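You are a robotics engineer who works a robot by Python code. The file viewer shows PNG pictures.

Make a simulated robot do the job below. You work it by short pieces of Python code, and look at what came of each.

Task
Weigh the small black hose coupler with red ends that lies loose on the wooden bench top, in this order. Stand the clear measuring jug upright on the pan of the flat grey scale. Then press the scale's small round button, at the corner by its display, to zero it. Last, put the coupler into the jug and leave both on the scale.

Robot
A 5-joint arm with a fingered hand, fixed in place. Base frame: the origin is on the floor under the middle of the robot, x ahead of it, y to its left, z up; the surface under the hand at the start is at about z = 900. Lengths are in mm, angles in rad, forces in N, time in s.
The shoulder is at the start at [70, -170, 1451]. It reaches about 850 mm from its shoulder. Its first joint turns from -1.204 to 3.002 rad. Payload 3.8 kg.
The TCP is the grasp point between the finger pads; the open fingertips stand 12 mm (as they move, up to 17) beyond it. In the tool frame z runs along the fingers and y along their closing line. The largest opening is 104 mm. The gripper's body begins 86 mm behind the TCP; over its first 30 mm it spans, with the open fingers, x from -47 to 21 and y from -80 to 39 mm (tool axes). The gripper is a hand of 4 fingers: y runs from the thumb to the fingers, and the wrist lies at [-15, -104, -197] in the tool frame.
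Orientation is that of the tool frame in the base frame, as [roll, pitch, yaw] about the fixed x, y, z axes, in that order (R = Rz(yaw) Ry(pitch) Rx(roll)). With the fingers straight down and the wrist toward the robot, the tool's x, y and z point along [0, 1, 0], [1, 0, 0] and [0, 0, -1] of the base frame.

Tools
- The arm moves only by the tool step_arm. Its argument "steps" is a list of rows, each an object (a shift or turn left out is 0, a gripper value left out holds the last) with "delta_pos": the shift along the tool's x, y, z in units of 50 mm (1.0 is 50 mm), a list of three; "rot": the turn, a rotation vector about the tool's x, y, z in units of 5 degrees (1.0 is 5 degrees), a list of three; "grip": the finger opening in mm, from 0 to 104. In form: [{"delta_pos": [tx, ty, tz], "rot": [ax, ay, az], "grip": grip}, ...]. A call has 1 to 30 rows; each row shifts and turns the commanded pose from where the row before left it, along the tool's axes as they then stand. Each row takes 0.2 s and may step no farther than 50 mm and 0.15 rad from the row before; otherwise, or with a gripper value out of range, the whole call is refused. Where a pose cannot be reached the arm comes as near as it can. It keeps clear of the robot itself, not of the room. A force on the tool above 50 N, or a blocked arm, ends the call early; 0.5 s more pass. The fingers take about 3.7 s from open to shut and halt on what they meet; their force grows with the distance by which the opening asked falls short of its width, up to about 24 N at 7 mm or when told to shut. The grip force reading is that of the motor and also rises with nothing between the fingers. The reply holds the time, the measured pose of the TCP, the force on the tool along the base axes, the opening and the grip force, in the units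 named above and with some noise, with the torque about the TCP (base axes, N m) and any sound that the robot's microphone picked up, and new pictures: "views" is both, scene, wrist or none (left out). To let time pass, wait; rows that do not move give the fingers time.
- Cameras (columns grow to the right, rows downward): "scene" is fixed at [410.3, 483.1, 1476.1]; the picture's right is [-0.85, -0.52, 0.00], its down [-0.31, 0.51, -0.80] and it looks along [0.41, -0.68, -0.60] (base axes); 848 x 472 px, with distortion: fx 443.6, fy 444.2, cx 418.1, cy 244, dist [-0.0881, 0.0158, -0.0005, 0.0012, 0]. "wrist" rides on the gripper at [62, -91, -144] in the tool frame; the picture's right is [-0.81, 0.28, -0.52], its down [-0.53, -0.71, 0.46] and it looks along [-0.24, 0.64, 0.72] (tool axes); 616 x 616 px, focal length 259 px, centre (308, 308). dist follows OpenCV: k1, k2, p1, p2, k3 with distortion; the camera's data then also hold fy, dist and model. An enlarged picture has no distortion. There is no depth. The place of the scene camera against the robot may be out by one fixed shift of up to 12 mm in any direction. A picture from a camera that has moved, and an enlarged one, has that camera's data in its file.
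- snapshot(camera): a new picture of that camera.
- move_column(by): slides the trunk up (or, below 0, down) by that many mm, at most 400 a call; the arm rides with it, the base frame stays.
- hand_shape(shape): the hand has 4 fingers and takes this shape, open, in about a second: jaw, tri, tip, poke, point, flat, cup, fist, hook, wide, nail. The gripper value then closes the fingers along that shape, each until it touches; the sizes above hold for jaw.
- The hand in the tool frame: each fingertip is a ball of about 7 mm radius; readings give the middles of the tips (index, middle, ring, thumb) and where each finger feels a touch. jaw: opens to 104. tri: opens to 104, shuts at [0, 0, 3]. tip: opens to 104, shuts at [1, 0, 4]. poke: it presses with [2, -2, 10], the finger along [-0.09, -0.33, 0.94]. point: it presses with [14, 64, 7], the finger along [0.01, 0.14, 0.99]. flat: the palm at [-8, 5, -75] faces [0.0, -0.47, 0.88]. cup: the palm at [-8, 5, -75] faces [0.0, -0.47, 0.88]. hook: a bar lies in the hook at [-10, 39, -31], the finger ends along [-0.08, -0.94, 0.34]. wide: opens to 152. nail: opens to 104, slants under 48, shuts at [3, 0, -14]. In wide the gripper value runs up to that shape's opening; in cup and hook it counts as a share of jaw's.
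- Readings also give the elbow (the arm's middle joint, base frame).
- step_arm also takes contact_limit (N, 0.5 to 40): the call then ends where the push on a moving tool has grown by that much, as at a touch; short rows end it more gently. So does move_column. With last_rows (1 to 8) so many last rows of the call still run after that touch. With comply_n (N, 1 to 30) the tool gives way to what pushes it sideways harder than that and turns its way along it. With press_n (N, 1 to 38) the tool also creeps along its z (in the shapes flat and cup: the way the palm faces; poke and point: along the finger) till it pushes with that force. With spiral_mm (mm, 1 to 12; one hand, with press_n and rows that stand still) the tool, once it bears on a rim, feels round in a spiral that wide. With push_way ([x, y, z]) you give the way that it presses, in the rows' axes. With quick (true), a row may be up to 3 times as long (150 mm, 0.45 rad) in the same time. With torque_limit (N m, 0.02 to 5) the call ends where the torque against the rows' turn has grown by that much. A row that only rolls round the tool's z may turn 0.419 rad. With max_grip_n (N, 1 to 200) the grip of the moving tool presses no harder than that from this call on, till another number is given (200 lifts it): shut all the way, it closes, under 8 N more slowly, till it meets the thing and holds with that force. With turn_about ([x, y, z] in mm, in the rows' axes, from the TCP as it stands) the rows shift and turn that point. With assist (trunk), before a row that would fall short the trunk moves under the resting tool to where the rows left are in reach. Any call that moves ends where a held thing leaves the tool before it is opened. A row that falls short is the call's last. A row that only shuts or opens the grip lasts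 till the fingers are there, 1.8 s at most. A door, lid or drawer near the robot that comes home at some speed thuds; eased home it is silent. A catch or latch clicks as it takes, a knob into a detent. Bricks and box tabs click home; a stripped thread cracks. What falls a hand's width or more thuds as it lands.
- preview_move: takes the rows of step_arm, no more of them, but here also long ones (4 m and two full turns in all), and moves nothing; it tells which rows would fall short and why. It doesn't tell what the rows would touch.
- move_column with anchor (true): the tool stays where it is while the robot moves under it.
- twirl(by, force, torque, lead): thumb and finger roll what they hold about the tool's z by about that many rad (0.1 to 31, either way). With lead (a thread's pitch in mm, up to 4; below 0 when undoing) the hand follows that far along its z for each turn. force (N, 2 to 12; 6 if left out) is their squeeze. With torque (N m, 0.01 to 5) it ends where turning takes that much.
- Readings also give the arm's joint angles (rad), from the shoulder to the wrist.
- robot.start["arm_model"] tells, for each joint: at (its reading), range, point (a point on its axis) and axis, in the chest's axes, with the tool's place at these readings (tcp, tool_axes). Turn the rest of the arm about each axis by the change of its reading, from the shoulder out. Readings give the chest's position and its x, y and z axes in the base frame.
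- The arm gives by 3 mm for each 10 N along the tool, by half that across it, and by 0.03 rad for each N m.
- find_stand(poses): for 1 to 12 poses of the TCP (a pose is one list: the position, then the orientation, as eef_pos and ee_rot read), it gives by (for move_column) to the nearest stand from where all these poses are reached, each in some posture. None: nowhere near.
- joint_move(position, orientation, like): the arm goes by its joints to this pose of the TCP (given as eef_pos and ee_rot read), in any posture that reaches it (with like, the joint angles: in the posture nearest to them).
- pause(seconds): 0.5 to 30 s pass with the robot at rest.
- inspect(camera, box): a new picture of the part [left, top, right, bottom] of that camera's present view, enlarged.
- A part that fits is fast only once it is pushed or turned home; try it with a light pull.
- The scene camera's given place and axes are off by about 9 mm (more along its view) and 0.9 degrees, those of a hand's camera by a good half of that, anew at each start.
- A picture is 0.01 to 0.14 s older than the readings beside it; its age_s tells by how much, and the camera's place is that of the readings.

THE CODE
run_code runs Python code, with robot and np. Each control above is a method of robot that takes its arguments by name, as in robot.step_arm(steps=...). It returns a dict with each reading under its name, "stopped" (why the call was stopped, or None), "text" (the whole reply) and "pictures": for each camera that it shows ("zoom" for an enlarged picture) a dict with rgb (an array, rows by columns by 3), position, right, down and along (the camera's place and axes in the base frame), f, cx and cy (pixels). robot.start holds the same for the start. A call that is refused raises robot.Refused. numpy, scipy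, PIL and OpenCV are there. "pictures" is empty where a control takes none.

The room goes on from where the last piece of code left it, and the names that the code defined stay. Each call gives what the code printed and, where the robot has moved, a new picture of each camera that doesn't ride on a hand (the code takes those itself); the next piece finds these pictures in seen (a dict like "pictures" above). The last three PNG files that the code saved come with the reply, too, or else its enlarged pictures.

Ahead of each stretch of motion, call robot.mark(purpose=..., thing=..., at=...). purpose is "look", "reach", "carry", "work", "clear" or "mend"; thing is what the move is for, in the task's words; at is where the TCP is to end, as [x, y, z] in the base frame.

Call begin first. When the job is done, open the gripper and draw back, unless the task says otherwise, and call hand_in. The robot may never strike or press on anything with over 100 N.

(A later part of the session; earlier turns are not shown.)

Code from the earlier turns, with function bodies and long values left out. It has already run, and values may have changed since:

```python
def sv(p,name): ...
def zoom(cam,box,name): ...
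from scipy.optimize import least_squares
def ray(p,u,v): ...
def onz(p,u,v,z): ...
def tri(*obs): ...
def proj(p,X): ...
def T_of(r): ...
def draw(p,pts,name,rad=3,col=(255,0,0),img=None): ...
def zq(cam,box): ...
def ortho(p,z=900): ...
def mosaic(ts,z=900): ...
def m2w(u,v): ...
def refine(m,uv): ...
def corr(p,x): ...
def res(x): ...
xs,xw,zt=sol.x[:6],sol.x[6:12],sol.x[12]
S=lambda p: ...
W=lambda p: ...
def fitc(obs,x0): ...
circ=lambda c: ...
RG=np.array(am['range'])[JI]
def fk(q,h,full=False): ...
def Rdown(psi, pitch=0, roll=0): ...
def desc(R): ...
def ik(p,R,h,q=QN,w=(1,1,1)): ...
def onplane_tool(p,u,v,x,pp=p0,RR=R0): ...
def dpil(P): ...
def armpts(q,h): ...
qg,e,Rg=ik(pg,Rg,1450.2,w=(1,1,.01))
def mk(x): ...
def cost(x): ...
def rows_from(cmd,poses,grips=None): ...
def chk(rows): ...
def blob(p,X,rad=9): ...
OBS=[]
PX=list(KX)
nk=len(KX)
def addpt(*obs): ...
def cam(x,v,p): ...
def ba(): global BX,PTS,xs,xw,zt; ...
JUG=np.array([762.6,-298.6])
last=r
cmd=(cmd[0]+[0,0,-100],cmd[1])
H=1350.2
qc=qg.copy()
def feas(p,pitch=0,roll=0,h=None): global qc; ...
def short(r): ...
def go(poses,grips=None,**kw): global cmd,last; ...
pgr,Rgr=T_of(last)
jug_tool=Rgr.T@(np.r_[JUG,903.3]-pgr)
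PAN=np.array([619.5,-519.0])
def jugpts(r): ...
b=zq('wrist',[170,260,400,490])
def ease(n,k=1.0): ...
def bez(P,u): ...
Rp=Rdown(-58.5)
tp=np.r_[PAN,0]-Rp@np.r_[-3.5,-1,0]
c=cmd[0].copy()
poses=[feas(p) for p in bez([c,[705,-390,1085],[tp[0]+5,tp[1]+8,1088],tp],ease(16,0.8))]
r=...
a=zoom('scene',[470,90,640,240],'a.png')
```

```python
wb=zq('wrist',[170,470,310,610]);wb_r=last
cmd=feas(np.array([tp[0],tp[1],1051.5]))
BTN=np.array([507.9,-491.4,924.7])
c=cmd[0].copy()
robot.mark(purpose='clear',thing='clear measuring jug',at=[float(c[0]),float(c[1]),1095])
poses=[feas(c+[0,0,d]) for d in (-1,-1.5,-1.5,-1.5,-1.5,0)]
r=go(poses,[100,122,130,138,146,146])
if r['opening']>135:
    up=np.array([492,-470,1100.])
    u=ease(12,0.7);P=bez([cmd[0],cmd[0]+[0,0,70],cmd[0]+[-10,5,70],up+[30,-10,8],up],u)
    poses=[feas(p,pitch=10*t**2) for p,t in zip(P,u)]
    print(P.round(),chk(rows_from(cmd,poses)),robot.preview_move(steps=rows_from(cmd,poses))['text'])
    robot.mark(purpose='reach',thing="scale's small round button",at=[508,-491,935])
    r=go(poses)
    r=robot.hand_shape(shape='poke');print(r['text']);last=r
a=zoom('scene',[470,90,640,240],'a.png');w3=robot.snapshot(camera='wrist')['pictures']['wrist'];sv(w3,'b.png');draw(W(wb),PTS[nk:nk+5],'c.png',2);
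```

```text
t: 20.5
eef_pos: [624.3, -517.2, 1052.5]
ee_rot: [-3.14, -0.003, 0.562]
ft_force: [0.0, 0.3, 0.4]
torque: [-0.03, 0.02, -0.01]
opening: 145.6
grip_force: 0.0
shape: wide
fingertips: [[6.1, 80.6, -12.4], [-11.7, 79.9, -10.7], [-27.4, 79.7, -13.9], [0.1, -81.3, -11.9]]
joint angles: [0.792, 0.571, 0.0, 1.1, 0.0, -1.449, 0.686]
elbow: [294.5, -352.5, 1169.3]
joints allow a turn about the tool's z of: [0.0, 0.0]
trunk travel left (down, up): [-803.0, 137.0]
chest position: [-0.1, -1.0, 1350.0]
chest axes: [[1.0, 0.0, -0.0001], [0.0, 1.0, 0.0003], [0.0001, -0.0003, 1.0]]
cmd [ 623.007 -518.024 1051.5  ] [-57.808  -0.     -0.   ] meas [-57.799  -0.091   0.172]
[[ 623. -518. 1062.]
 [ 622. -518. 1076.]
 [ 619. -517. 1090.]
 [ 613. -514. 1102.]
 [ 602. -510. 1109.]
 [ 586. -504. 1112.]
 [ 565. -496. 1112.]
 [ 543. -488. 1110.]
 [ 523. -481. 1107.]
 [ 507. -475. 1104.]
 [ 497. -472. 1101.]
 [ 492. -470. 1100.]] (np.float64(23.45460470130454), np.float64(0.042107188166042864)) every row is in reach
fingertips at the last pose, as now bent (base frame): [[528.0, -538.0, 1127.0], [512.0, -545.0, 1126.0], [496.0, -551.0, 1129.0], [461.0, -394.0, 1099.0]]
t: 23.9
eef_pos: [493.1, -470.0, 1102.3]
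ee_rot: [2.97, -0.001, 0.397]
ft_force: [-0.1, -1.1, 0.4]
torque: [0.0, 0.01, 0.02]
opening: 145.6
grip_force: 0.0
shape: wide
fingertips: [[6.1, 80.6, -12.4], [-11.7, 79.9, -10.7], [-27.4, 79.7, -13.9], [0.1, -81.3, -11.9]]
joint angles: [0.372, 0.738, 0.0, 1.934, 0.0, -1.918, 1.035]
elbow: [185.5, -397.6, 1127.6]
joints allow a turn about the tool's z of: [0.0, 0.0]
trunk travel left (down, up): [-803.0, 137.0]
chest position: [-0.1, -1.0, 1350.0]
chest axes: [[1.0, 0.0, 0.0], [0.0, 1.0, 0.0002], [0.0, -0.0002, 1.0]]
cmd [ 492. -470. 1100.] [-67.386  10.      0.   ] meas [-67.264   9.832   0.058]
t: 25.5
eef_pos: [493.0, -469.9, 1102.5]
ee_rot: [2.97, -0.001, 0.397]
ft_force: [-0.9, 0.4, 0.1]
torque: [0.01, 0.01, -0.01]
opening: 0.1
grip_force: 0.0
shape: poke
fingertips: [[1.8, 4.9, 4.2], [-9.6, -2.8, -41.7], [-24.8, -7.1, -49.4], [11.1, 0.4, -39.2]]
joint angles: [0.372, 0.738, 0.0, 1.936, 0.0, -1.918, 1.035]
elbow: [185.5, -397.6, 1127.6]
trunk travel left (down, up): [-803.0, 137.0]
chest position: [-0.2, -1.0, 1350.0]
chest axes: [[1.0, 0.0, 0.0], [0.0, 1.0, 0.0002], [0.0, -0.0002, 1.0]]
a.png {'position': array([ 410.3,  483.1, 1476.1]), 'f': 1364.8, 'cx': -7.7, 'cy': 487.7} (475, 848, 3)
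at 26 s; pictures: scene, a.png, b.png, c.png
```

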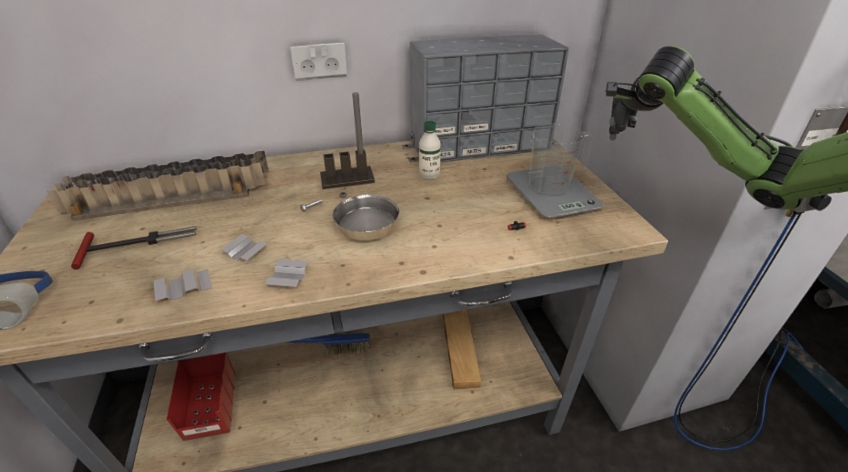

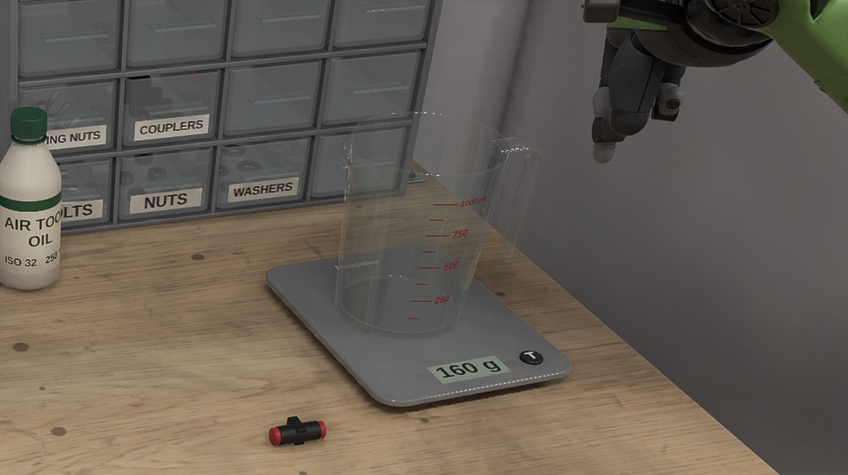

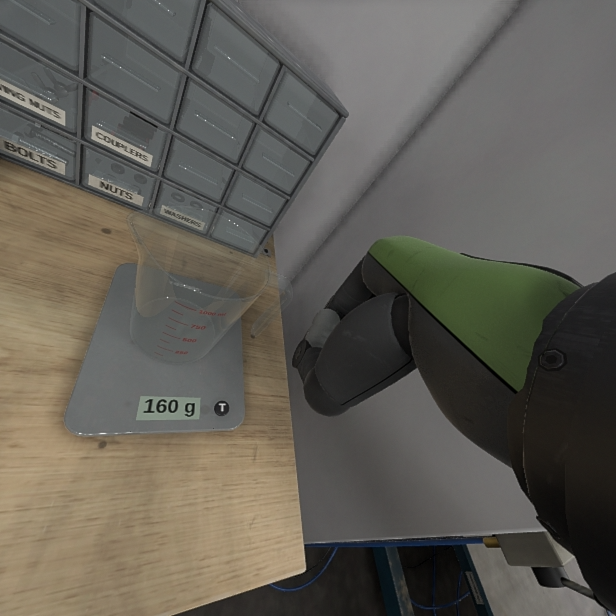

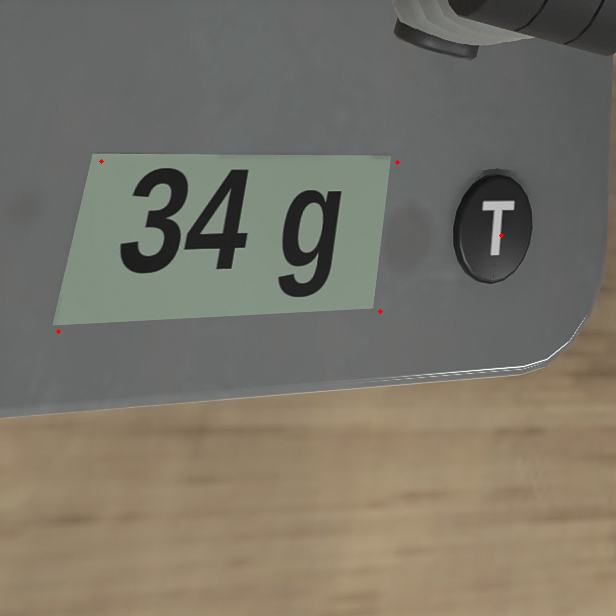

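```python
wb3=zoom('wrist',[125,350,245,470],'a.png');wj3=zoom('wrist',[115,195,305,385],'b.png');sj3=zoom('scene',[510,115,610,205],'c.png')
for i,uv in enumerate([(92.5,154),(52.5,325),(373,308),(391,155.5),(496,226)]): OBS.append((2,wb,nk+i,np.array(uv,float)))
NV=3;ba()
```

```text
a.png {'position': array([ 505.4, -339.5, 1228.6]), 'f': 1328.6, 'cx': 939.4, 'cy': -215.6} (616, 616, 3)
b.png {'position': array([ 505.4, -339.5, 1228.6]), 'f': 839.1, 'cx': 625.7, 'cy': 366.4} (616, 616, 3)
c.png {'position': array([ 410.3,  483.1, 1476.1]), 'f': 2276.5, 'cx': -316.2, 'cy': 675.9} (475, 848, 3)
[  6.821  -3.479 -13.786  -0.011   0.002   0.005   0.702   0.674   1.296  -0.002   0.007  -0.001 903.317  -0.558  -0.843  -0.109   0.     -0.001
   0.      0.391   0.281   0.142   0.      0.001  -0.      0.443   0.235  -0.039  -0.001   0.001  -0.001] 0.5223383794471531 2.395696068743387
[[ 572.121 -438.119  921.325]
 [ 554.885 -422.125  921.402]
 [ 514.973 -466.142  921.342]
 [ 532.351 -482.069  920.913]
 [ 507.988 -492.003  924.404]
 [ 710.465 -272.798 1023.564]
 [ 716.026 -276.122  923.651]
 [ 713.367 -274.618  969.79 ]
 [ 640.352 -327.37   916.797]
 [ 635.257 -332.339  916.566]
 [ 623.371 -320.321  916.455]
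 [ 628.473 -315.191  916.622]]
at 26 s; pictures: a.png, b.png, c.png
```

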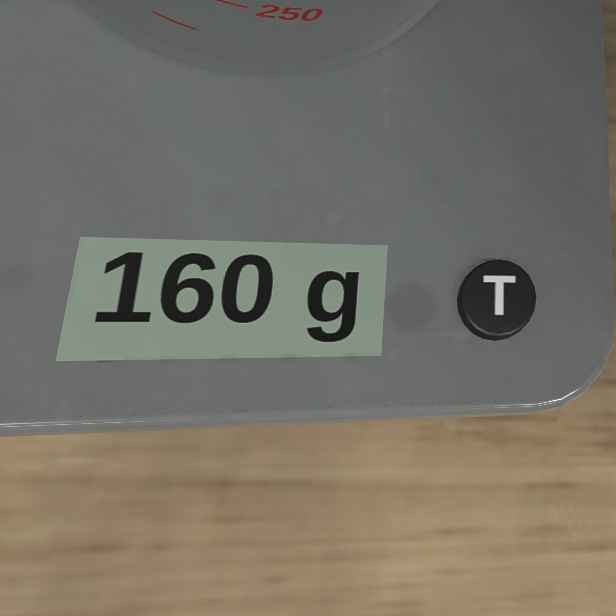

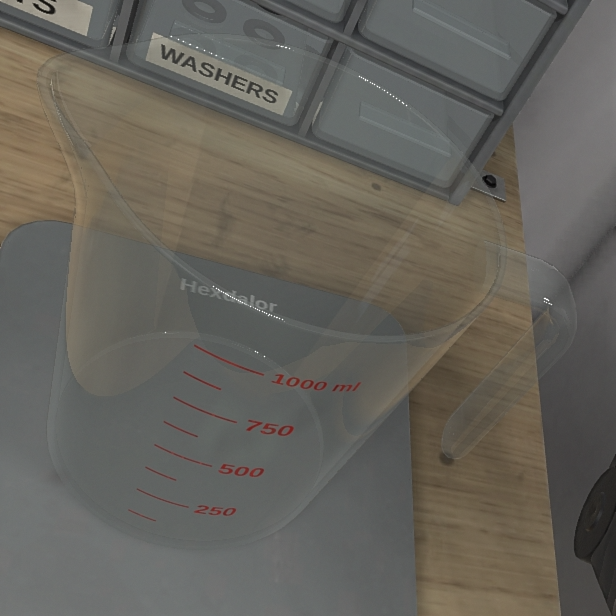

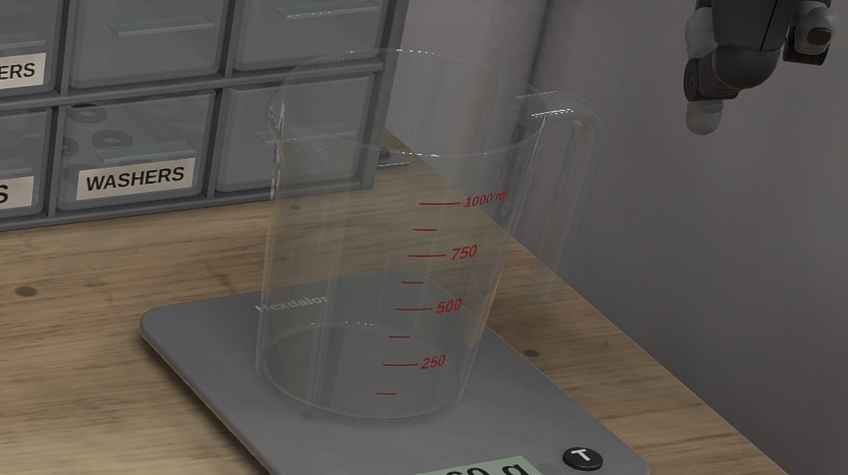

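```python
for i,uv in enumerate([(80,237),(56,361),(381.5,355),(387.5,245.5),(498.5,295.5)]): OBS.append((3,wb3,nk+i,np.array(uv,float)))
NV=4;ba()
rim2,e=fitc([(cam(BX,3,wj3),[(215,34),(290,46),(365,76),(410,104),(470,168),(503,260),(470,322),(400,340),(330,336),(250,309),(190,274)]),(S(sj3),[(330,54),(400,49),(470,60),(520,86),(500,152),(440,158),(390,155)])],[620,-520,1064,59]);print(rim2,e)
print('handle',tri((S(sj3),543,300),(W(wj3),449,455)))
BTN=PTS[nk+4].copy()
TIP=np.array([1.8,4.9,4.2])
def tip_pose(t,pitch,roll=0):
    p=np.array(t,float)
    for _ in range(3):
        pp,R=feas(p,pitch,roll);p=t-R@TIP
    return feas(p,pitch,roll)
for pit in (10,15,20):
    for z in (1060,1000,945,931):
        p,R=tip_pose(np.r_[BTN[:2],z],pit)
        print(pit,z,qc,desc(R).round(),(R.T@(rim2[:3]-p)).round(),fk(qc,H,True)[2][2].round(),dpil(armpts(qc,H)[2]).min().round())
```

```text
[  6.421  -3.079 -15.375  -0.011   0.001   0.005   0.446  -0.009   1.28   -0.001   0.007  -0.001 903.002  -0.186  -0.605  -0.097  -0.     -0.001
   0.      0.371   0.191   0.038   0.      0.001  -0.      0.248   0.258  -0.103  -0.002   0.001  -0.001   0.022  -0.197   0.213   0.001   0.001
   0.   ] 0.5021151715300525 2.4621967684046213
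[[ 572.793 -437.944  921.04 ]
 [ 555.403 -422.004  921.058]
 [ 515.49  -466.101  921.076]
 [ 532.946 -482.019  920.668]
 [ 508.412 -491.971  924.065]
 [ 711.168 -272.359 1023.453]
 [ 716.764 -275.681  923.371]
 [ 714.088 -274.178  969.589]
 [ 640.998 -327.048  916.494]
 [ 635.897 -332.027  916.263]
 [ 623.989 -319.997  916.149]
 [ 629.095 -314.856  916.317]]
[ 623.289 -517.047 1061.781   60.035] [-0.586 -0.237  0.475  0.856 -1.379 -0.493  1.063  0.028  0.307 -0.041 -0.321 -0.61   0.928  1.421 -2.931 -0.374 -0.21   1.065]
handle (array([ 552.456, -572.451,  954.177]), [1.3, 1.3])
10 1060 [ 0.321  0.734  1.824 -1.758  1.054] [-66.  10.  -0.] [97. 74. 15.] [ 178. -397. 1121.] 195.0
10 1000 [ 0.2    0.714  1.761 -1.548  1.07 ] [-61.  10.   0.] [ 90.  92. -43.] [ 150. -392. 1105.] 201.0
10 945 [ 0.112  0.688  1.672 -1.321  1.041] [-55.  10.  -0.] [ 81. 111. -96.] [ 129. -385. 1093.] 205.0
10 931 [ 0.095  0.68   1.643 -1.259  1.027] [-53.  10.  -0.] [  78.  116. -109.] [ 125. -383. 1090.] 206.0
15 1060 [ 0.225  0.779  1.893 -1.64   1.053] [-60.  15.  -0.] [88. 82. 23.] [ 153. -408. 1121.] 188.0
15 1000 [ 0.096  0.765  1.821 -1.399  1.066] [-53.  15.  -0.] [ 79. 107. -33.] [ 123. -404. 1109.] 193.0
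15 945 [ 0.01   0.74   1.716 -1.144  1.026] [-46.  15.  -0.] [ 67. 130. -83.] [ 102. -398. 1100.] 195.0
15 931 [-0.005  0.73   1.682 -1.077  1.009] [-44.  15.   0.] [ 64. 135. -96.] [  98. -396. 1097.] 196.0
20 1060 [ 0.115  0.842  1.95  -1.498  1.084] [-53.  20.  -0.] [79. 89. 33.] [ 125. -423. 1129.] 179.0
20 1000 [-0.024  0.84   1.862 -1.211  1.093] [-45.  20.   0.] [ 65. 119. -20.] [  94. -422. 1123.] 181.0
20 945 [-0.1    0.809  1.731 -0.919  1.033] [-36.  20.  -0.] [ 50. 146. -69.] [  76. -415. 1114.] 180.0
20 931 [-0.107  0.794  1.689 -0.849  1.008] [-35.  20.   0.] [ 46. 152. -81.] [  74. -411. 1111.] 180.0
at 26 s; pictures: none, as the robot has not moved
```

```python
t0=cmd[0]+cmd[1]@TIP;t1=np.r_[BTN[:2]-[1,0],938]
poses=[tip_pose(t,10) for t in bez([t0,t0+[4,-5,-50],t1+[0,0,50],t1],ease(10,0.8))]
print(chk(rows_from(cmd,poses)));pv=robot.preview_move(steps=rows_from(cmd,poses))['text'];print(pv)
if pv.startswith('every'):
    robot.mark(purpose='reach',thing="scale's small round button",at=[float(v) for v in poses[-1][0]])
    r=go(poses);p,R=T_of(r);print('tip',p+R@np.array(r['fingertips'][0]),BTN)
    a=zoom('scene',[545,160,635,225],'a.png');b=zoom('wrist',[200,300,360,460],'b.png');draw(W(b),[BTN],'b.png',2)
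```

```text
(np.float64(22.852742518839058), np.float64(0.0379335375181776))
every row is in reach
fingertips at the last pose, as now bent (base frame): [[508.0, -491.0, 939.0], [490.0, -485.0, 983.0], [474.0, -490.0, 990.0], [509.0, -477.0, 981.0]]
t: 28.0
eef_pos: [503.1, -487.1, 941.5]
ee_rot: [2.97, 0.004, 0.634]
ft_force: [0.7, -0.3, 0.2]
torque: [0.0, -0.03, 0.01]
opening: 0.1
grip_force: 0.2
shape: poke
fingertips: [[2.8, 1.3, 2.6], [-9.0, -2.6, -47.4], [-25.1, -7.8, -54.8], [6.1, -3.0, -40.9]]
joint angles: [0.103, 0.682, 0.0, 1.667, 0.0, -1.3, 1.03]
elbow: [126.6, -385.0, 1092.0]
joints allow a turn about the tool's z of: [0.0, 0.0]
trunk travel left (down, up): [-803.0, 137.0]
chest position: [-0.2, -1.0, 1350.0]
chest axes: [[1.0, 0.0, 0.0], [0.0, 1.0, 0.0003], [0.0, -0.0003, 1.0]]
cmd [ 502.682 -488.547  941.285] [-53.857  10.     -0.   ] meas [-53.635   9.831  -0.233]
tip [ 506.37  -486.837  939.149] [ 508.412 -491.971  924.065]
a.png {'position': array([ 410.3,  483.1, 1476.1]), 'f': 3160.2, 'cx': -821.0, 'cy': 610.9} (475, 848, 3)
b.png {'position': array([ 484.6, -357.3, 1069.5]), 'f': 996.4, 'cx': 415.8, 'cy': 30.8} (616, 616, 3)
at 28 s; pictures: scene, a.png, b.png
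```

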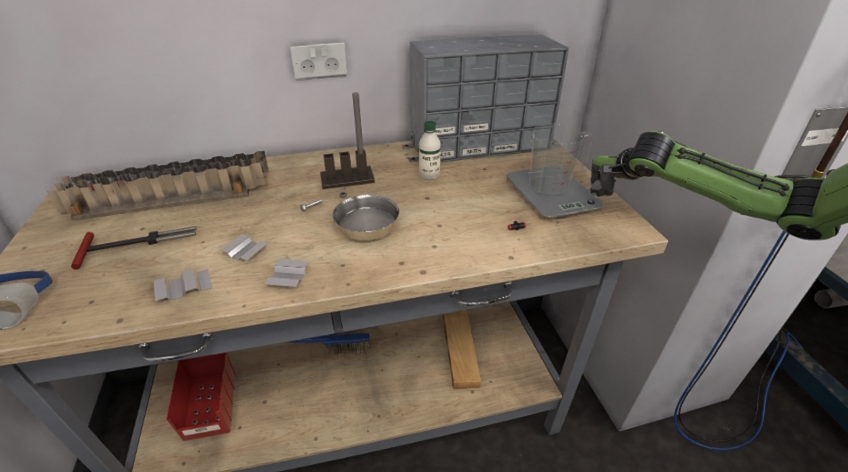

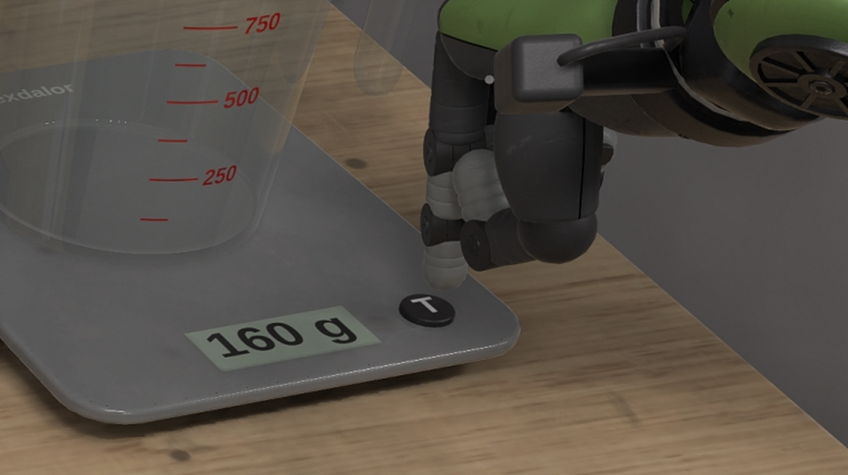

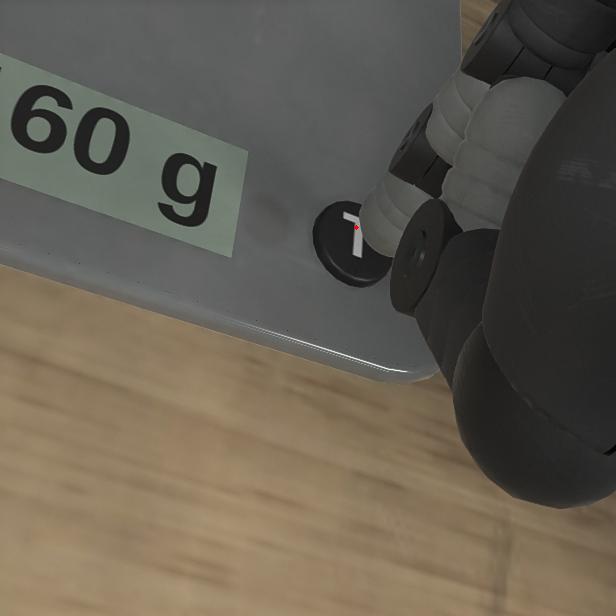

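```python
c=cmd[0].copy()
D=[[1,-3,-2.5],[1.5,-4.3,-5.5]]+[[1.5,-4.3,-d] for d in (7.5,9,10.5,12,13.5,15)]+[[1.5,-4.3,-7],[1.5,-4.3,5]]
poses=[feas(c+d,10) for d in D]
robot.mark(purpose='work',thing="scale's small round button",at=[float(v) for v in c+[1.5,-4.3,-11]])
r=go(poses,contact_limit=5,last_rows=2)
a=zoom('scene',[545,160,635,225],'a.png');b=zoom('wrist',[120,250,360,490],'b.png')
```

```text
t: 30.9
eef_pos: [505.4, -490.5, 947.2]
ee_rot: [2.968, 0.001, 0.612]
ft_force: [-0.4, -0.4, 0.2]
torque: [0.01, 0.0, -0.03]
opening: 0.1
grip_force: 0.1
shape: poke
fingertips: [[2.8, -0.3, 3.1], [-9.0, -2.6, -47.4], [-25.1, -7.8, -54.8], [6.1, -3.0, -40.9]]
joint angles: [0.117, 0.688, 0.0, 1.66, 0.0, -1.318, 1.04]
elbow: [129.0, -383.1, 1094.5]
joints allow a turn about the tool's z of: [0.0, 0.0]
trunk travel left (down, up): [-803.0, 137.0]
chest position: [-0.1, -1.0, 1350.0]
chest axes: [[1.0, 0.0, -0.0001], [0.0, 1.0, 0.0002], [0.0001, -0.0002, 1.0]]
heard: click
cmd [ 504.182 -492.847  946.285] [-55.064  10.      0.   ] meas [-54.925   9.946  -0.058]
a.png {'position': array([ 410.3,  483.1, 1476.1]), 'f': 3160.2, 'cx': -821.0, 'cy': 610.9} (475, 848, 3)
b.png {'position': array([ 489.8, -362.1, 1072.6]), 'f': 664.3, 'cx': 482.5, 'cy': 148.9} (616, 616, 3)
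at 31 s; pictures: scene, a.png, b.png
```

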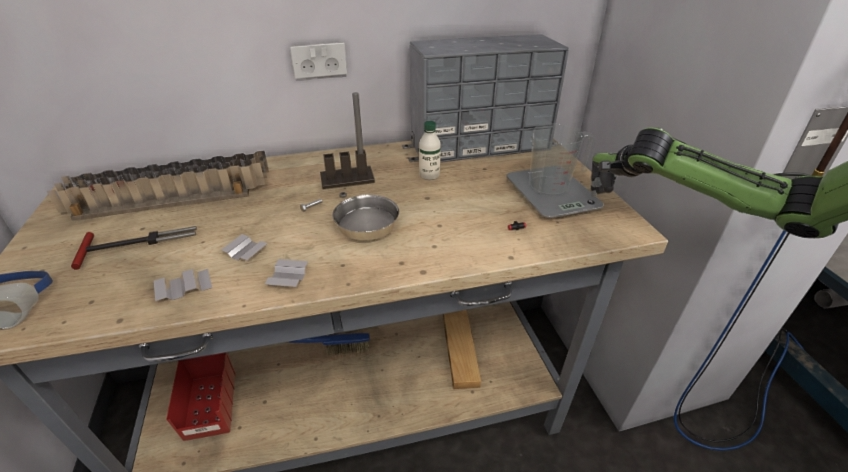

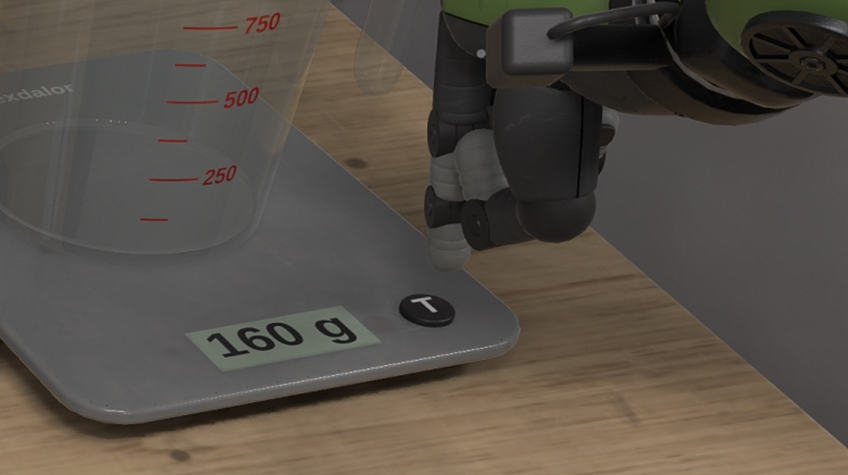

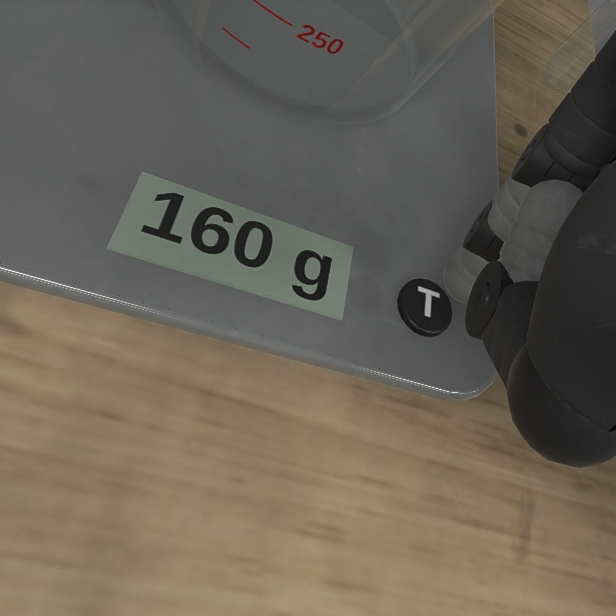

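```python
r=robot.pause(seconds=1.5);print(r['text']);last=r
a=zoom('scene',[545,160,635,225],'a.png')
```

```text
t: 32.4
eef_pos: [505.4, -490.5, 947.0]
ee_rot: [2.97, 0.002, 0.614]
ft_force: [-0.1, 0.0, 0.2]
mean force: [0.04, -0.09, 0.04]
torque: [-0.01, -0.01, 0.01]
opening: 0.1
grip_force: 0.1
shape: poke
fingertips: [[2.8, -0.3, 3.1], [-9.0, -2.6, -47.4], [-25.1, -7.8, -54.8], [6.1, -3.0, -40.9]]
joint angles: [0.117, 0.688, 0.0, 1.66, 0.0, -1.318, 1.038]
elbow: [129.0, -383.1, 1094.5]
trunk travel left (down, up): [-803.0, 137.0]
chest position: [-0.2, -1.0, 1350.0]
chest axes: [[1.0, 0.0, 0.0], [0.0, 1.0, 0.0002], [0.0, -0.0002, 1.0]]
a.png {'position': array([ 410.3,  483.1, 1476.1]), 'f': 3160.2, 'cx': -821.0, 'cy': 610.9} (475, 848, 3)
at 32 s; pictures: scene, a.png
```

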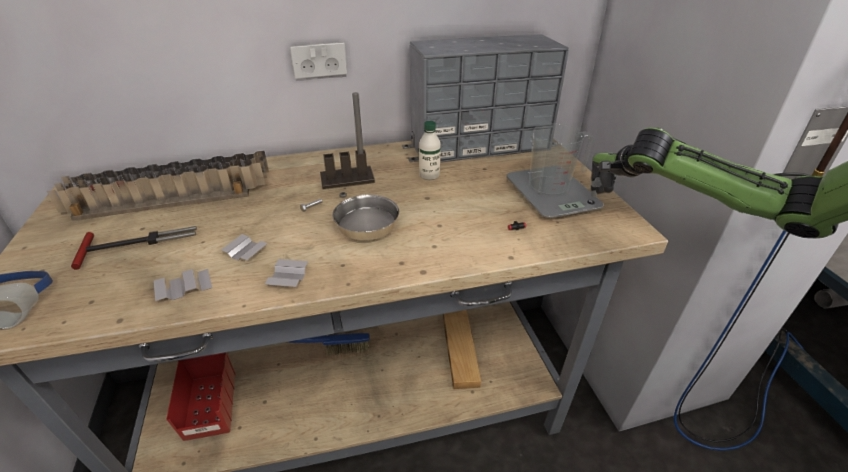

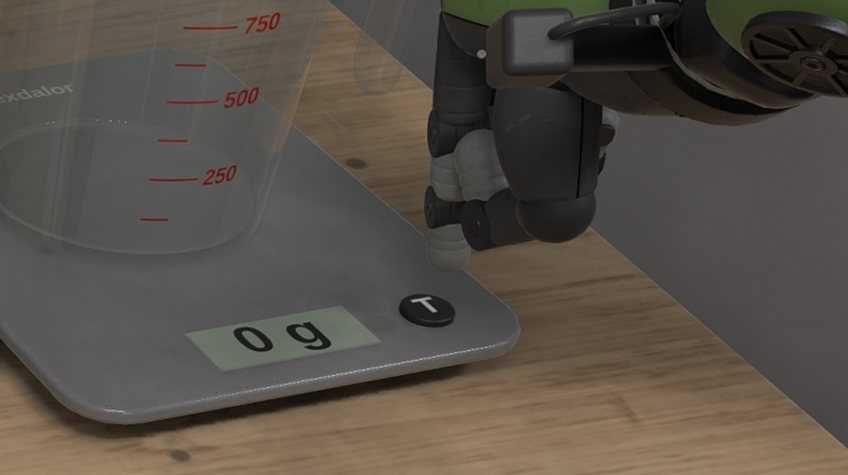

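```python
BLK=PTS[-4:].mean(0);print(BLK)
J2=np.array([622.5,-517.5])
cax=np.array([0.713,0.701,0]);cn=np.array([0.701,-0.713,0])
CP=np.r_[BLK[:2],910.2]-3.7*cn   # axis centre
G=CP+2.5*cn
tgt=np.r_[G[:2]+2.5*cax[:2]-[1,1],965]
u=ease(13,0.75);c=cmd[0].copy()
P=bez([c,c+[-15,45,45],[545,-335,1000],tgt],u)
poses=[feas(p,10-7*t,6*t) for p,t in zip(P,u)]
box=np.array([[x,y,z] for x in(-47,-12,23) for y in(-55,0,41) for z in(-129,-60,10)])
for p,R in poses:
    B=box@R.T+p;print(p.round(),desc(R).round(),(np.linalg.norm(B[:,:2]-J2,axis=1).min()-60).round())
pv=robot.preview_move(steps=rows_from(cmd,poses))['text'];print(pv,chk(rows_from(cmd,poses)))
ok=min(np.linalg.norm((box@R.T+p)[:,:2]-J2,axis=1).min()-60 for p,R in poses)>20
if pv.startswith('every') and ok:
    robot.mark(purpose='reach',thing='small black hose coupler',at=[float(G[0]),float(G[1]),915])
    r=go(poses)
    r=robot.hand_shape(shape='tri');print(r['text']);last=r
    a=zoom('scene',[470,130,630,240],'a.png');wc4=zoom('wrist',[190,330,310,450],'b.png');draw(W(wc4),PTS[-4:],'b.png',2);print(proj(W(wc4),PTS[-4:]))
```

```text
[ 632.495 -323.482  916.306]
[ 503. -488.  950.] [-56.  10.   0.] 17.0
[ 502. -480.  957.] [-56.   9.   1.] 20.0
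[ 502. -467.  965.] [-56.   9.   1.] 23.0
[ 505. -450.  973.] [-55.   8.   1.] 28.0
[ 512. -429.  980.] [-53.   8.   2.] 36.0
[ 523. -407.  984.] [-50.   7.   3.] 48.0
[ 538. -384.  986.] [-46.   6.   3.] 54.0
[ 555. -364.  986.] [-42.   5.   4.] 53.0
[ 574. -347.  983.] [-39.   5.   5.] 57.0
[ 593. -335.  978.] [-37.   4.   5.] 63.0
[ 611. -327.  973.] [-36.   4.   5.] 64.0
[ 624. -323.  968.] [-35.   3.   6.] 66.0
[ 632. -322.  965.] [-34.   3.   6.] 67.0
every row is in reach
fingertips at the last pose, as now bent (base frame): [[634.0, -319.0, 963.0], [621.0, -330.0, 1011.0], [608.0, -341.0, 1018.0], [630.0, -317.0, 1007.0]] (np.float64(26.861908238420128), np.float64(0.06730923515785857))
at 32 s; pictures: scene
```

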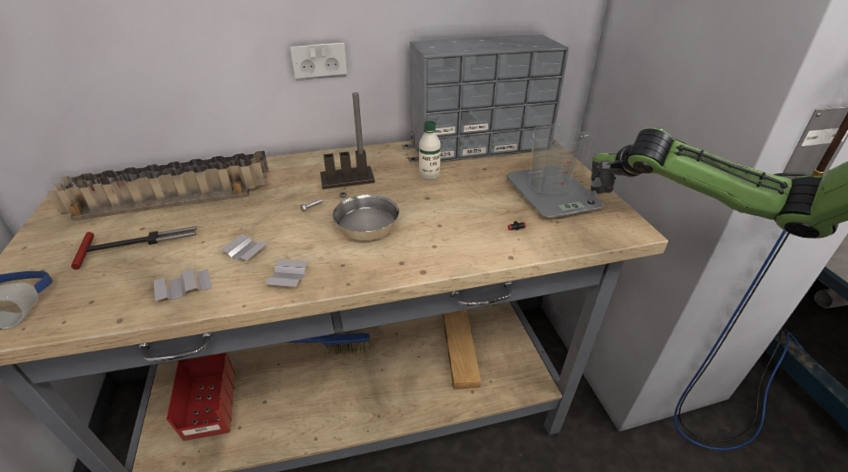

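```python
robot.mark(purpose='reach',thing='small black hose coupler',at=[float(G[0]),float(G[1]),915])
r=go(poses)
r=robot.hand_shape(shape='tri');print(r['text']);last=r
a=zoom('scene',[470,130,630,240],'a.png');wc4=zoom('wrist',[190,330,310,450],'b.png');draw(W(wc4),PTS[-4:],'b.png',2);print(proj(W(wc4),PTS[-4:]))
sv(robot.snapshot(camera='wrist')['pictures']['wrist'],'c.png')
```

```text
t: 36.0
eef_pos: [632.7, -323.1, 966.0]
ee_rot: [3.092, -0.101, 0.982]
ft_force: [-0.1, -0.2, -0.6]
torque: [0.02, 0.01, -0.03]
opening: 0.1
grip_force: 0.1
shape: poke
fingertips: [[2.8, -0.3, 3.1], [-9.0, -2.6, -47.4], [-25.1, -7.8, -54.8], [6.1, -3.0, -40.9]]
joint angles: [0.475, 0.3, 0.0, 1.473, 0.0, -1.309, 0.578]
elbow: [247.2, -269.4, 1076.1]
joints allow a turn about the tool's z of: [0.0, 0.0]
trunk travel left (down, up): [-803.0, 137.0]
chest position: [-0.1, -1.0, 1350.0]
chest axes: [[1.0, 0.0, -0.0001], [0.0, 1.0, 0.0002], [0.0001, -0.0002, 1.0]]
cmd [ 632.436 -321.874  965.   ] [-34.223   3.      6.   ] meas [-34.022   2.827   5.794]
t: 36.9
eef_pos: [632.6, -323.1, 966.0]
ee_rot: [3.092, -0.101, 0.982]
ft_force: [0.5, 0.0, 0.5]
torque: [0.0, 0.02, 0.0]
opening: 94.6
grip_force: 0.0
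shape: tri
fingertips: [[7.2, 53.4, 4.9], [-8.8, 50.3, 3.8], [-25.1, -7.8, -54.8], [-0.6, -57.4, 2.2]]
joint angles: [0.475, 0.3, 0.0, 1.473, 0.0, -1.309, 0.578]
elbow: [247.2, -269.4, 1076.1]
trunk travel left (down, up): [-803.0, 137.0]
chest position: [-0.1, -1.0, 1350.0]
chest axes: [[1.0, 0.0, -0.0001], [0.0, 1.0, 0.0002], [0.0001, -0.0002, 1.0]]
a.png {'position': array([ 410.3,  483.1, 1476.1]), 'f': 1873.0, 'cx': -143.7, 'cy': 492.3} (475, 848, 3)
b.png {'position': array([ 577. , -227.4, 1111.1]), 'f': 1328.6, 'cx': 605.7, 'cy': -112.9} (616, 616, 3)
[[477.551 208.502]
 [511.155 235.125]
 [460.898 318.016]
 [424.179 290.292]]
at 37 s; pictures: scene, a.png, b.png, c.png
```

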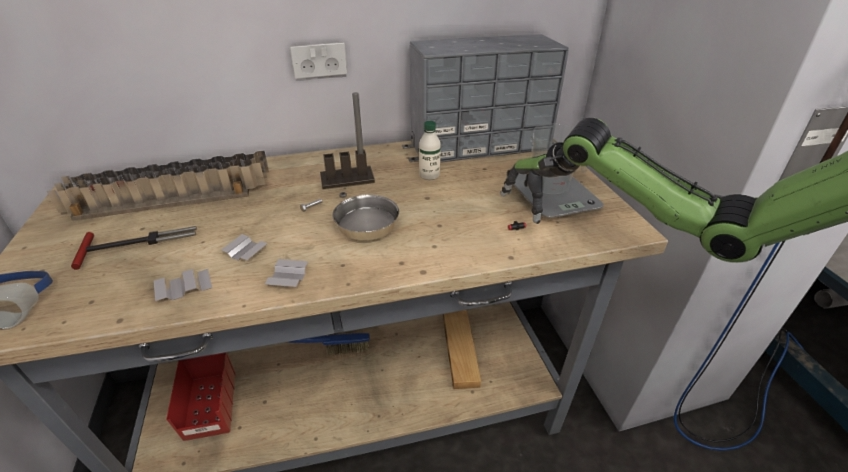

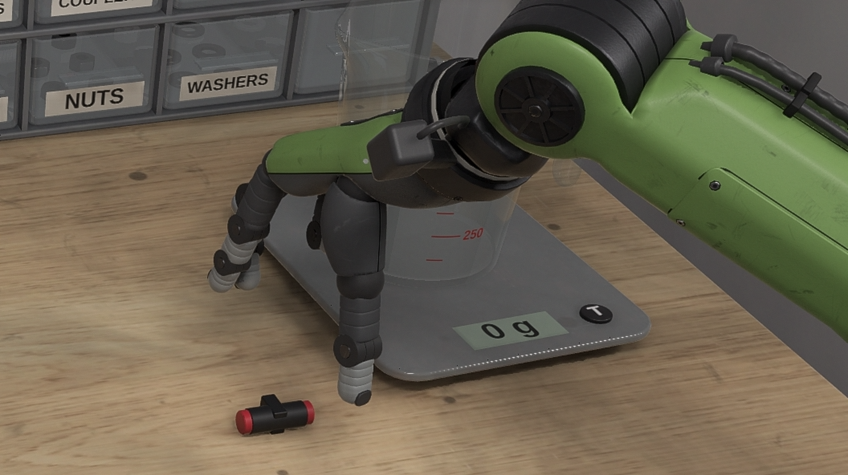

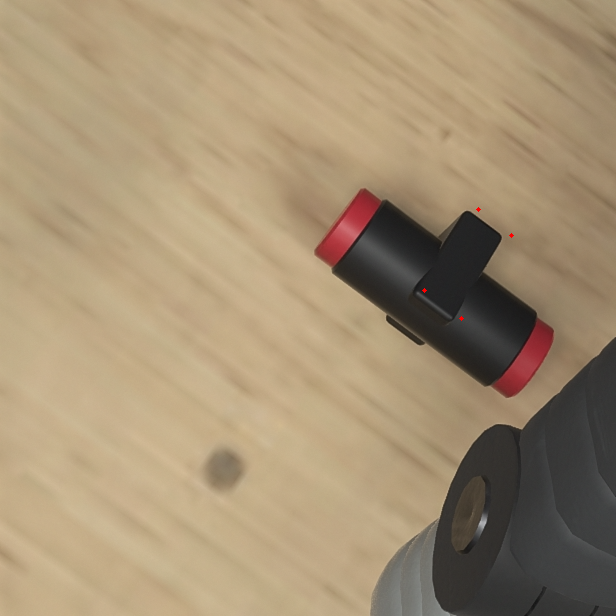

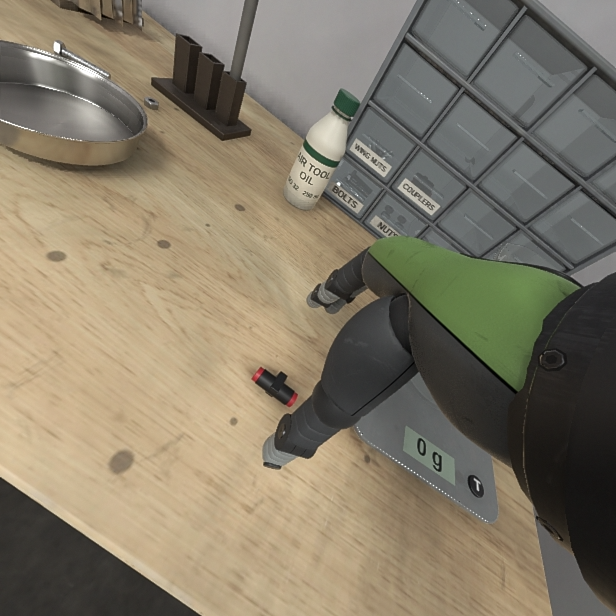

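```python
for i,uv in enumerate([(467,211),(501,237),(452,319),(416,291.5)]): OBS.append((4,wc4,len(PX)-4+i,np.array(uv,float)))
OBS.append((4,wc4,4,np.array([224.,469])))
for bx in ([0,150,200,350],[30,350,230,550],[130,130,330,330]):
    t=zq('wrist',bx)
    for k in range(nk):
        if k==4 or (PTS[k]-t['position'])@t['along']<50: continue
        uv=blob(W(t),PTS[k])
        if uv is not None: OBS.append((4,t,k,uv))
NV=5;ba()
BLK=np.mean([onz(W(wc4),*uv,PTS[-4:,2].mean()) for uv in [(467,211),(501,237),(452,319),(416,291.5)]],0);print(BLK)
CP=np.r_[BLK[:2],zt+7.1]-3.7*cn;G=CP+1.5*cn
off=np.array(last['eef_pos'])-cmd[0];print(off)
gp=G-cmd[1]@np.array([-1,0,4.5])+[0,0,2]-off;print(gp)
c=cmd[0].copy();u=ease(10,0.6)
poses=[feas(c+(gp+[0,0,7]-c)*t,3,6) for t in u]
robot.mark(purpose='reach',thing='small black hose coupler',at=[float(v) for v in gp])
r=go(poses,[38]*10,contact_limit=4)
p,R=T_of(r);print(np.array(r['fingertips'])@R.T+p,'block in tool',R.T@(BLK-p),'axis',R.T@(CP-p))
a=zoom('scene',[480,185,560,245],'a.png');b=zoom('wrist',[220,290,380,450],'b.png')
```

```text
[  7.058  -3.184 -15.067  -0.011   0.001   0.005   0.791   0.434   1.366  -0.002   0.007  -0.001 903.233  -1.407  -0.482  -0.177  -0.     -0.
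   0.      0.19    0.702   0.442  -0.      0.      0.      0.418   0.693  -0.44   -0.      0.     -0.      0.14   -0.331   0.234   0.      0.
   0.      0.965  -0.158   0.032   0.      0.      0.   ] 1.1750908928931423 7.327898754291372
[[ 571.779 -437.76   921.459]
 [ 554.621 -421.862  921.339]
 [ 514.772 -466.012  921.056]
 [ 532.087 -481.706  921.004]
 [ 507.527 -491.277  924.769]
 [ 709.909 -272.873 1023.528]
 [ 715.539 -276.23   923.703]
 [ 712.853 -274.74   969.812]
 [ 640.201 -326.728  916.546]
 [ 635.127 -331.71   916.268]
 [ 623.312 -319.732  916.236]
 [ 628.363 -314.639  916.457]]
[ 631.826 -322.087  916.377]
[ 0.164 -1.226  1.   ]
[ 630.217 -318.725  915.906]
t: 42.0
eef_pos: [630.4, -319.1, 922.2]
ee_rot: [3.091, -0.104, 1.01]
ft_force: [-0.3, -0.2, 0.3]
torque: [0.01, -0.01, 0.01]
opening: 36.5
grip_force: 0.1
shape: tri
fingertips: [[7.8, 27.2, 5.1], [-8.2, 25.5, 2.9], [-25.1, -7.8, -54.8], [0.0, -26.8, 3.1]]
joint angles: [0.438, 0.284, 0.0, 1.379, 0.0, -1.171, 0.564]
elbow: [233.4, -267.0, 1070.6]
joints allow a turn about the tool's z of: [0.0, 0.0]
trunk travel left (down, up): [-803.0, 137.0]
chest position: [-0.2, -1.0, 1350.0]
chest axes: [[1.0, 0.0, 0.0], [0.0, 1.0, 0.0002], [0.0, -0.0002, 1.0]]
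cmd [ 630.217 -318.725  922.906] [-32.47   3.     6.  ] meas [-32.432   2.883   5.966]
[[ 657.954 -326.789  919.312]
 [ 647.842 -339.488  919.751]
 [ 605.179 -339.4    973.636]
 [ 608.112 -304.556  917.773]] block in tool [-2.366  2.51   5.742] axis [-2.144 -1.394 11.652]
a.png {'position': array([ 410.3,  483.1, 1476.1]), 'f': 3485.3, 'cx': -381.9, 'cy': 467.3} (475, 848, 3)
b.png {'position': array([ 572.5, -226.8, 1067.9]), 'f': 996.4, 'cx': 338.8, 'cy': 69.3} (616, 616, 3)
at 42 s; pictures: scene, a.png, b.png
```

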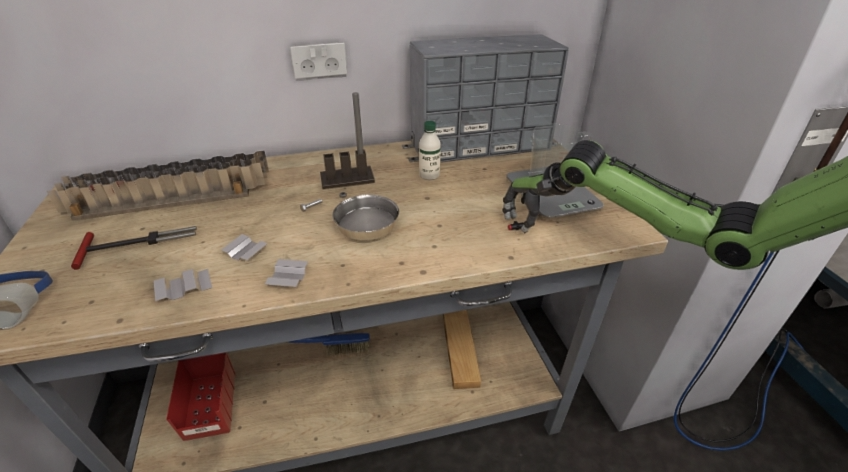

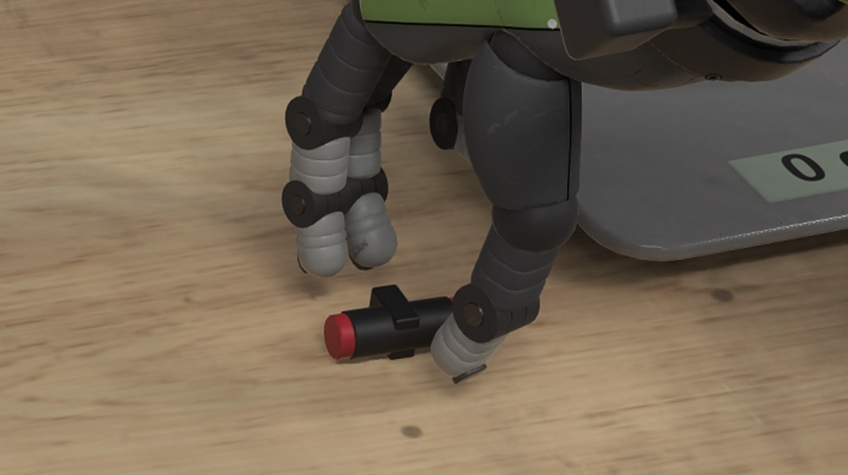

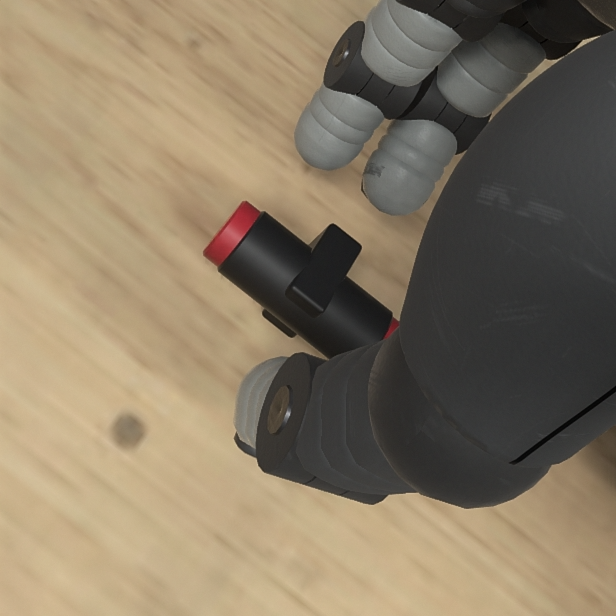

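```python
c=cmd[0].copy();d=cmd[1]@np.array([-3.3,1,0]);d[2]=-6
poses=[feas(c+d*t,3,6) for t in (0.55,1)]
r=go(poses,[38,34],contact_limit=3,max_grip_n=8)
r=go([cmd]*3,[0,0,0])
p,R=T_of(r);print(np.array(r['fingertips'])@R.T+p)
a=zoom('scene',[480,185,560,245],'a.png');b=zoom('wrist',[220,290,380,450],'b.png')
hs1=zoom('scene',[470,130,630,245],'c.png');hs1_r=r
```

```text
t: 42.9
eef_pos: [630.9, -322.2, 916.3]
ee_rot: [3.09, -0.103, 1.009]
ft_force: [-0.2, 0.7, 0.2]
torque: [0.01, 0.01, 0.05]
opening: 34.4
grip_force: 0.0
shape: tri
fingertips: [[8.3, 23.5, 3.8], [-8.0, 24.0, 4.3], [-25.0, -6.8, -56.1], [0.4, -25.3, 2.6]]
joint angles: [0.433, 0.286, 0.0, 1.365, 0.0, -1.152, 0.565]
elbow: [233.2, -263.2, 1066.3]
joints allow a turn about the tool's z of: [0.0, 0.0]
trunk travel left (down, up): [-803.0, 137.0]
chest position: [-0.2, -1.0, 1350.0]
chest axes: [[1.0, 0.0, 0.0], [0.0, 1.0, 0.0002], [0.0, -0.0002, 1.0]]
cmd [ 629.313 -322.039  916.906] [-32.781   3.      6.   ] meas [-32.493   2.94    5.909]
t: 44.9
eef_pos: [630.7, -322.3, 916.2]
ee_rot: [3.09, -0.103, 1.009]
ft_force: [0.3, 0.2, 1.1]
mean force: [-0.01, -0.03, 0.17]
torque: [-0.01, -0.02, 0.0]
opening: 13.1
grip_force: 8.5
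shape: tri
fingertips: [[8.4, 11.2, 4.0], [-9.0, 11.9, 3.5], [-25.5, -6.5, -62.9], [-0.4, -12.8, 2.1]]
touch: [[6.1, 9.5, 4.4], [-4.9, 9.1, 6.3], -, [-0.8, -8.0, 3.0]]
joint angles: [0.433, 0.286, 0.0, 1.365, 0.0, -1.154, 0.565]
elbow: [233.2, -263.2, 1066.3]
joints allow a turn about the tool's z of: [0.0, 0.0]
trunk travel left (down, up): [-803.0, 137.0]
chest position: [-0.1, -1.0, 1350.0]
chest axes: [[1.0, 0.0, 0.0], [0.0, 1.0, 0.0002], [0.0, -0.0002, 1.0]]
cmd [ 629.313 -322.039  916.906] [-32.781   3.      6.   ] meas [-32.493   2.94    5.909]
[[ 644.979 -321.     913.665]
 [ 636.299 -336.053  912.408]
 [ 605.527 -344.017  975.728]
 [ 619.912 -315.645  913.416]]
a.png {'position': array([ 410.3,  483.1, 1476.1]), 'f': 3485.3, 'cx': -381.9, 'cy': 467.3} (475, 848, 3)
b.png {'position': array([ 573.3, -229.1, 1060.9]), 'f': 996.4, 'cx': 338.8, 'cy': 69.3} (616, 616, 3)
c.png {'position': array([ 410.3,  483.1, 1476.1]), 'f': 1791.5, 'cx': -118.9, 'cy': 470.9} (475, 848, 3)
at 45 s; pictures: scene, a.png, b.png, c.png
```

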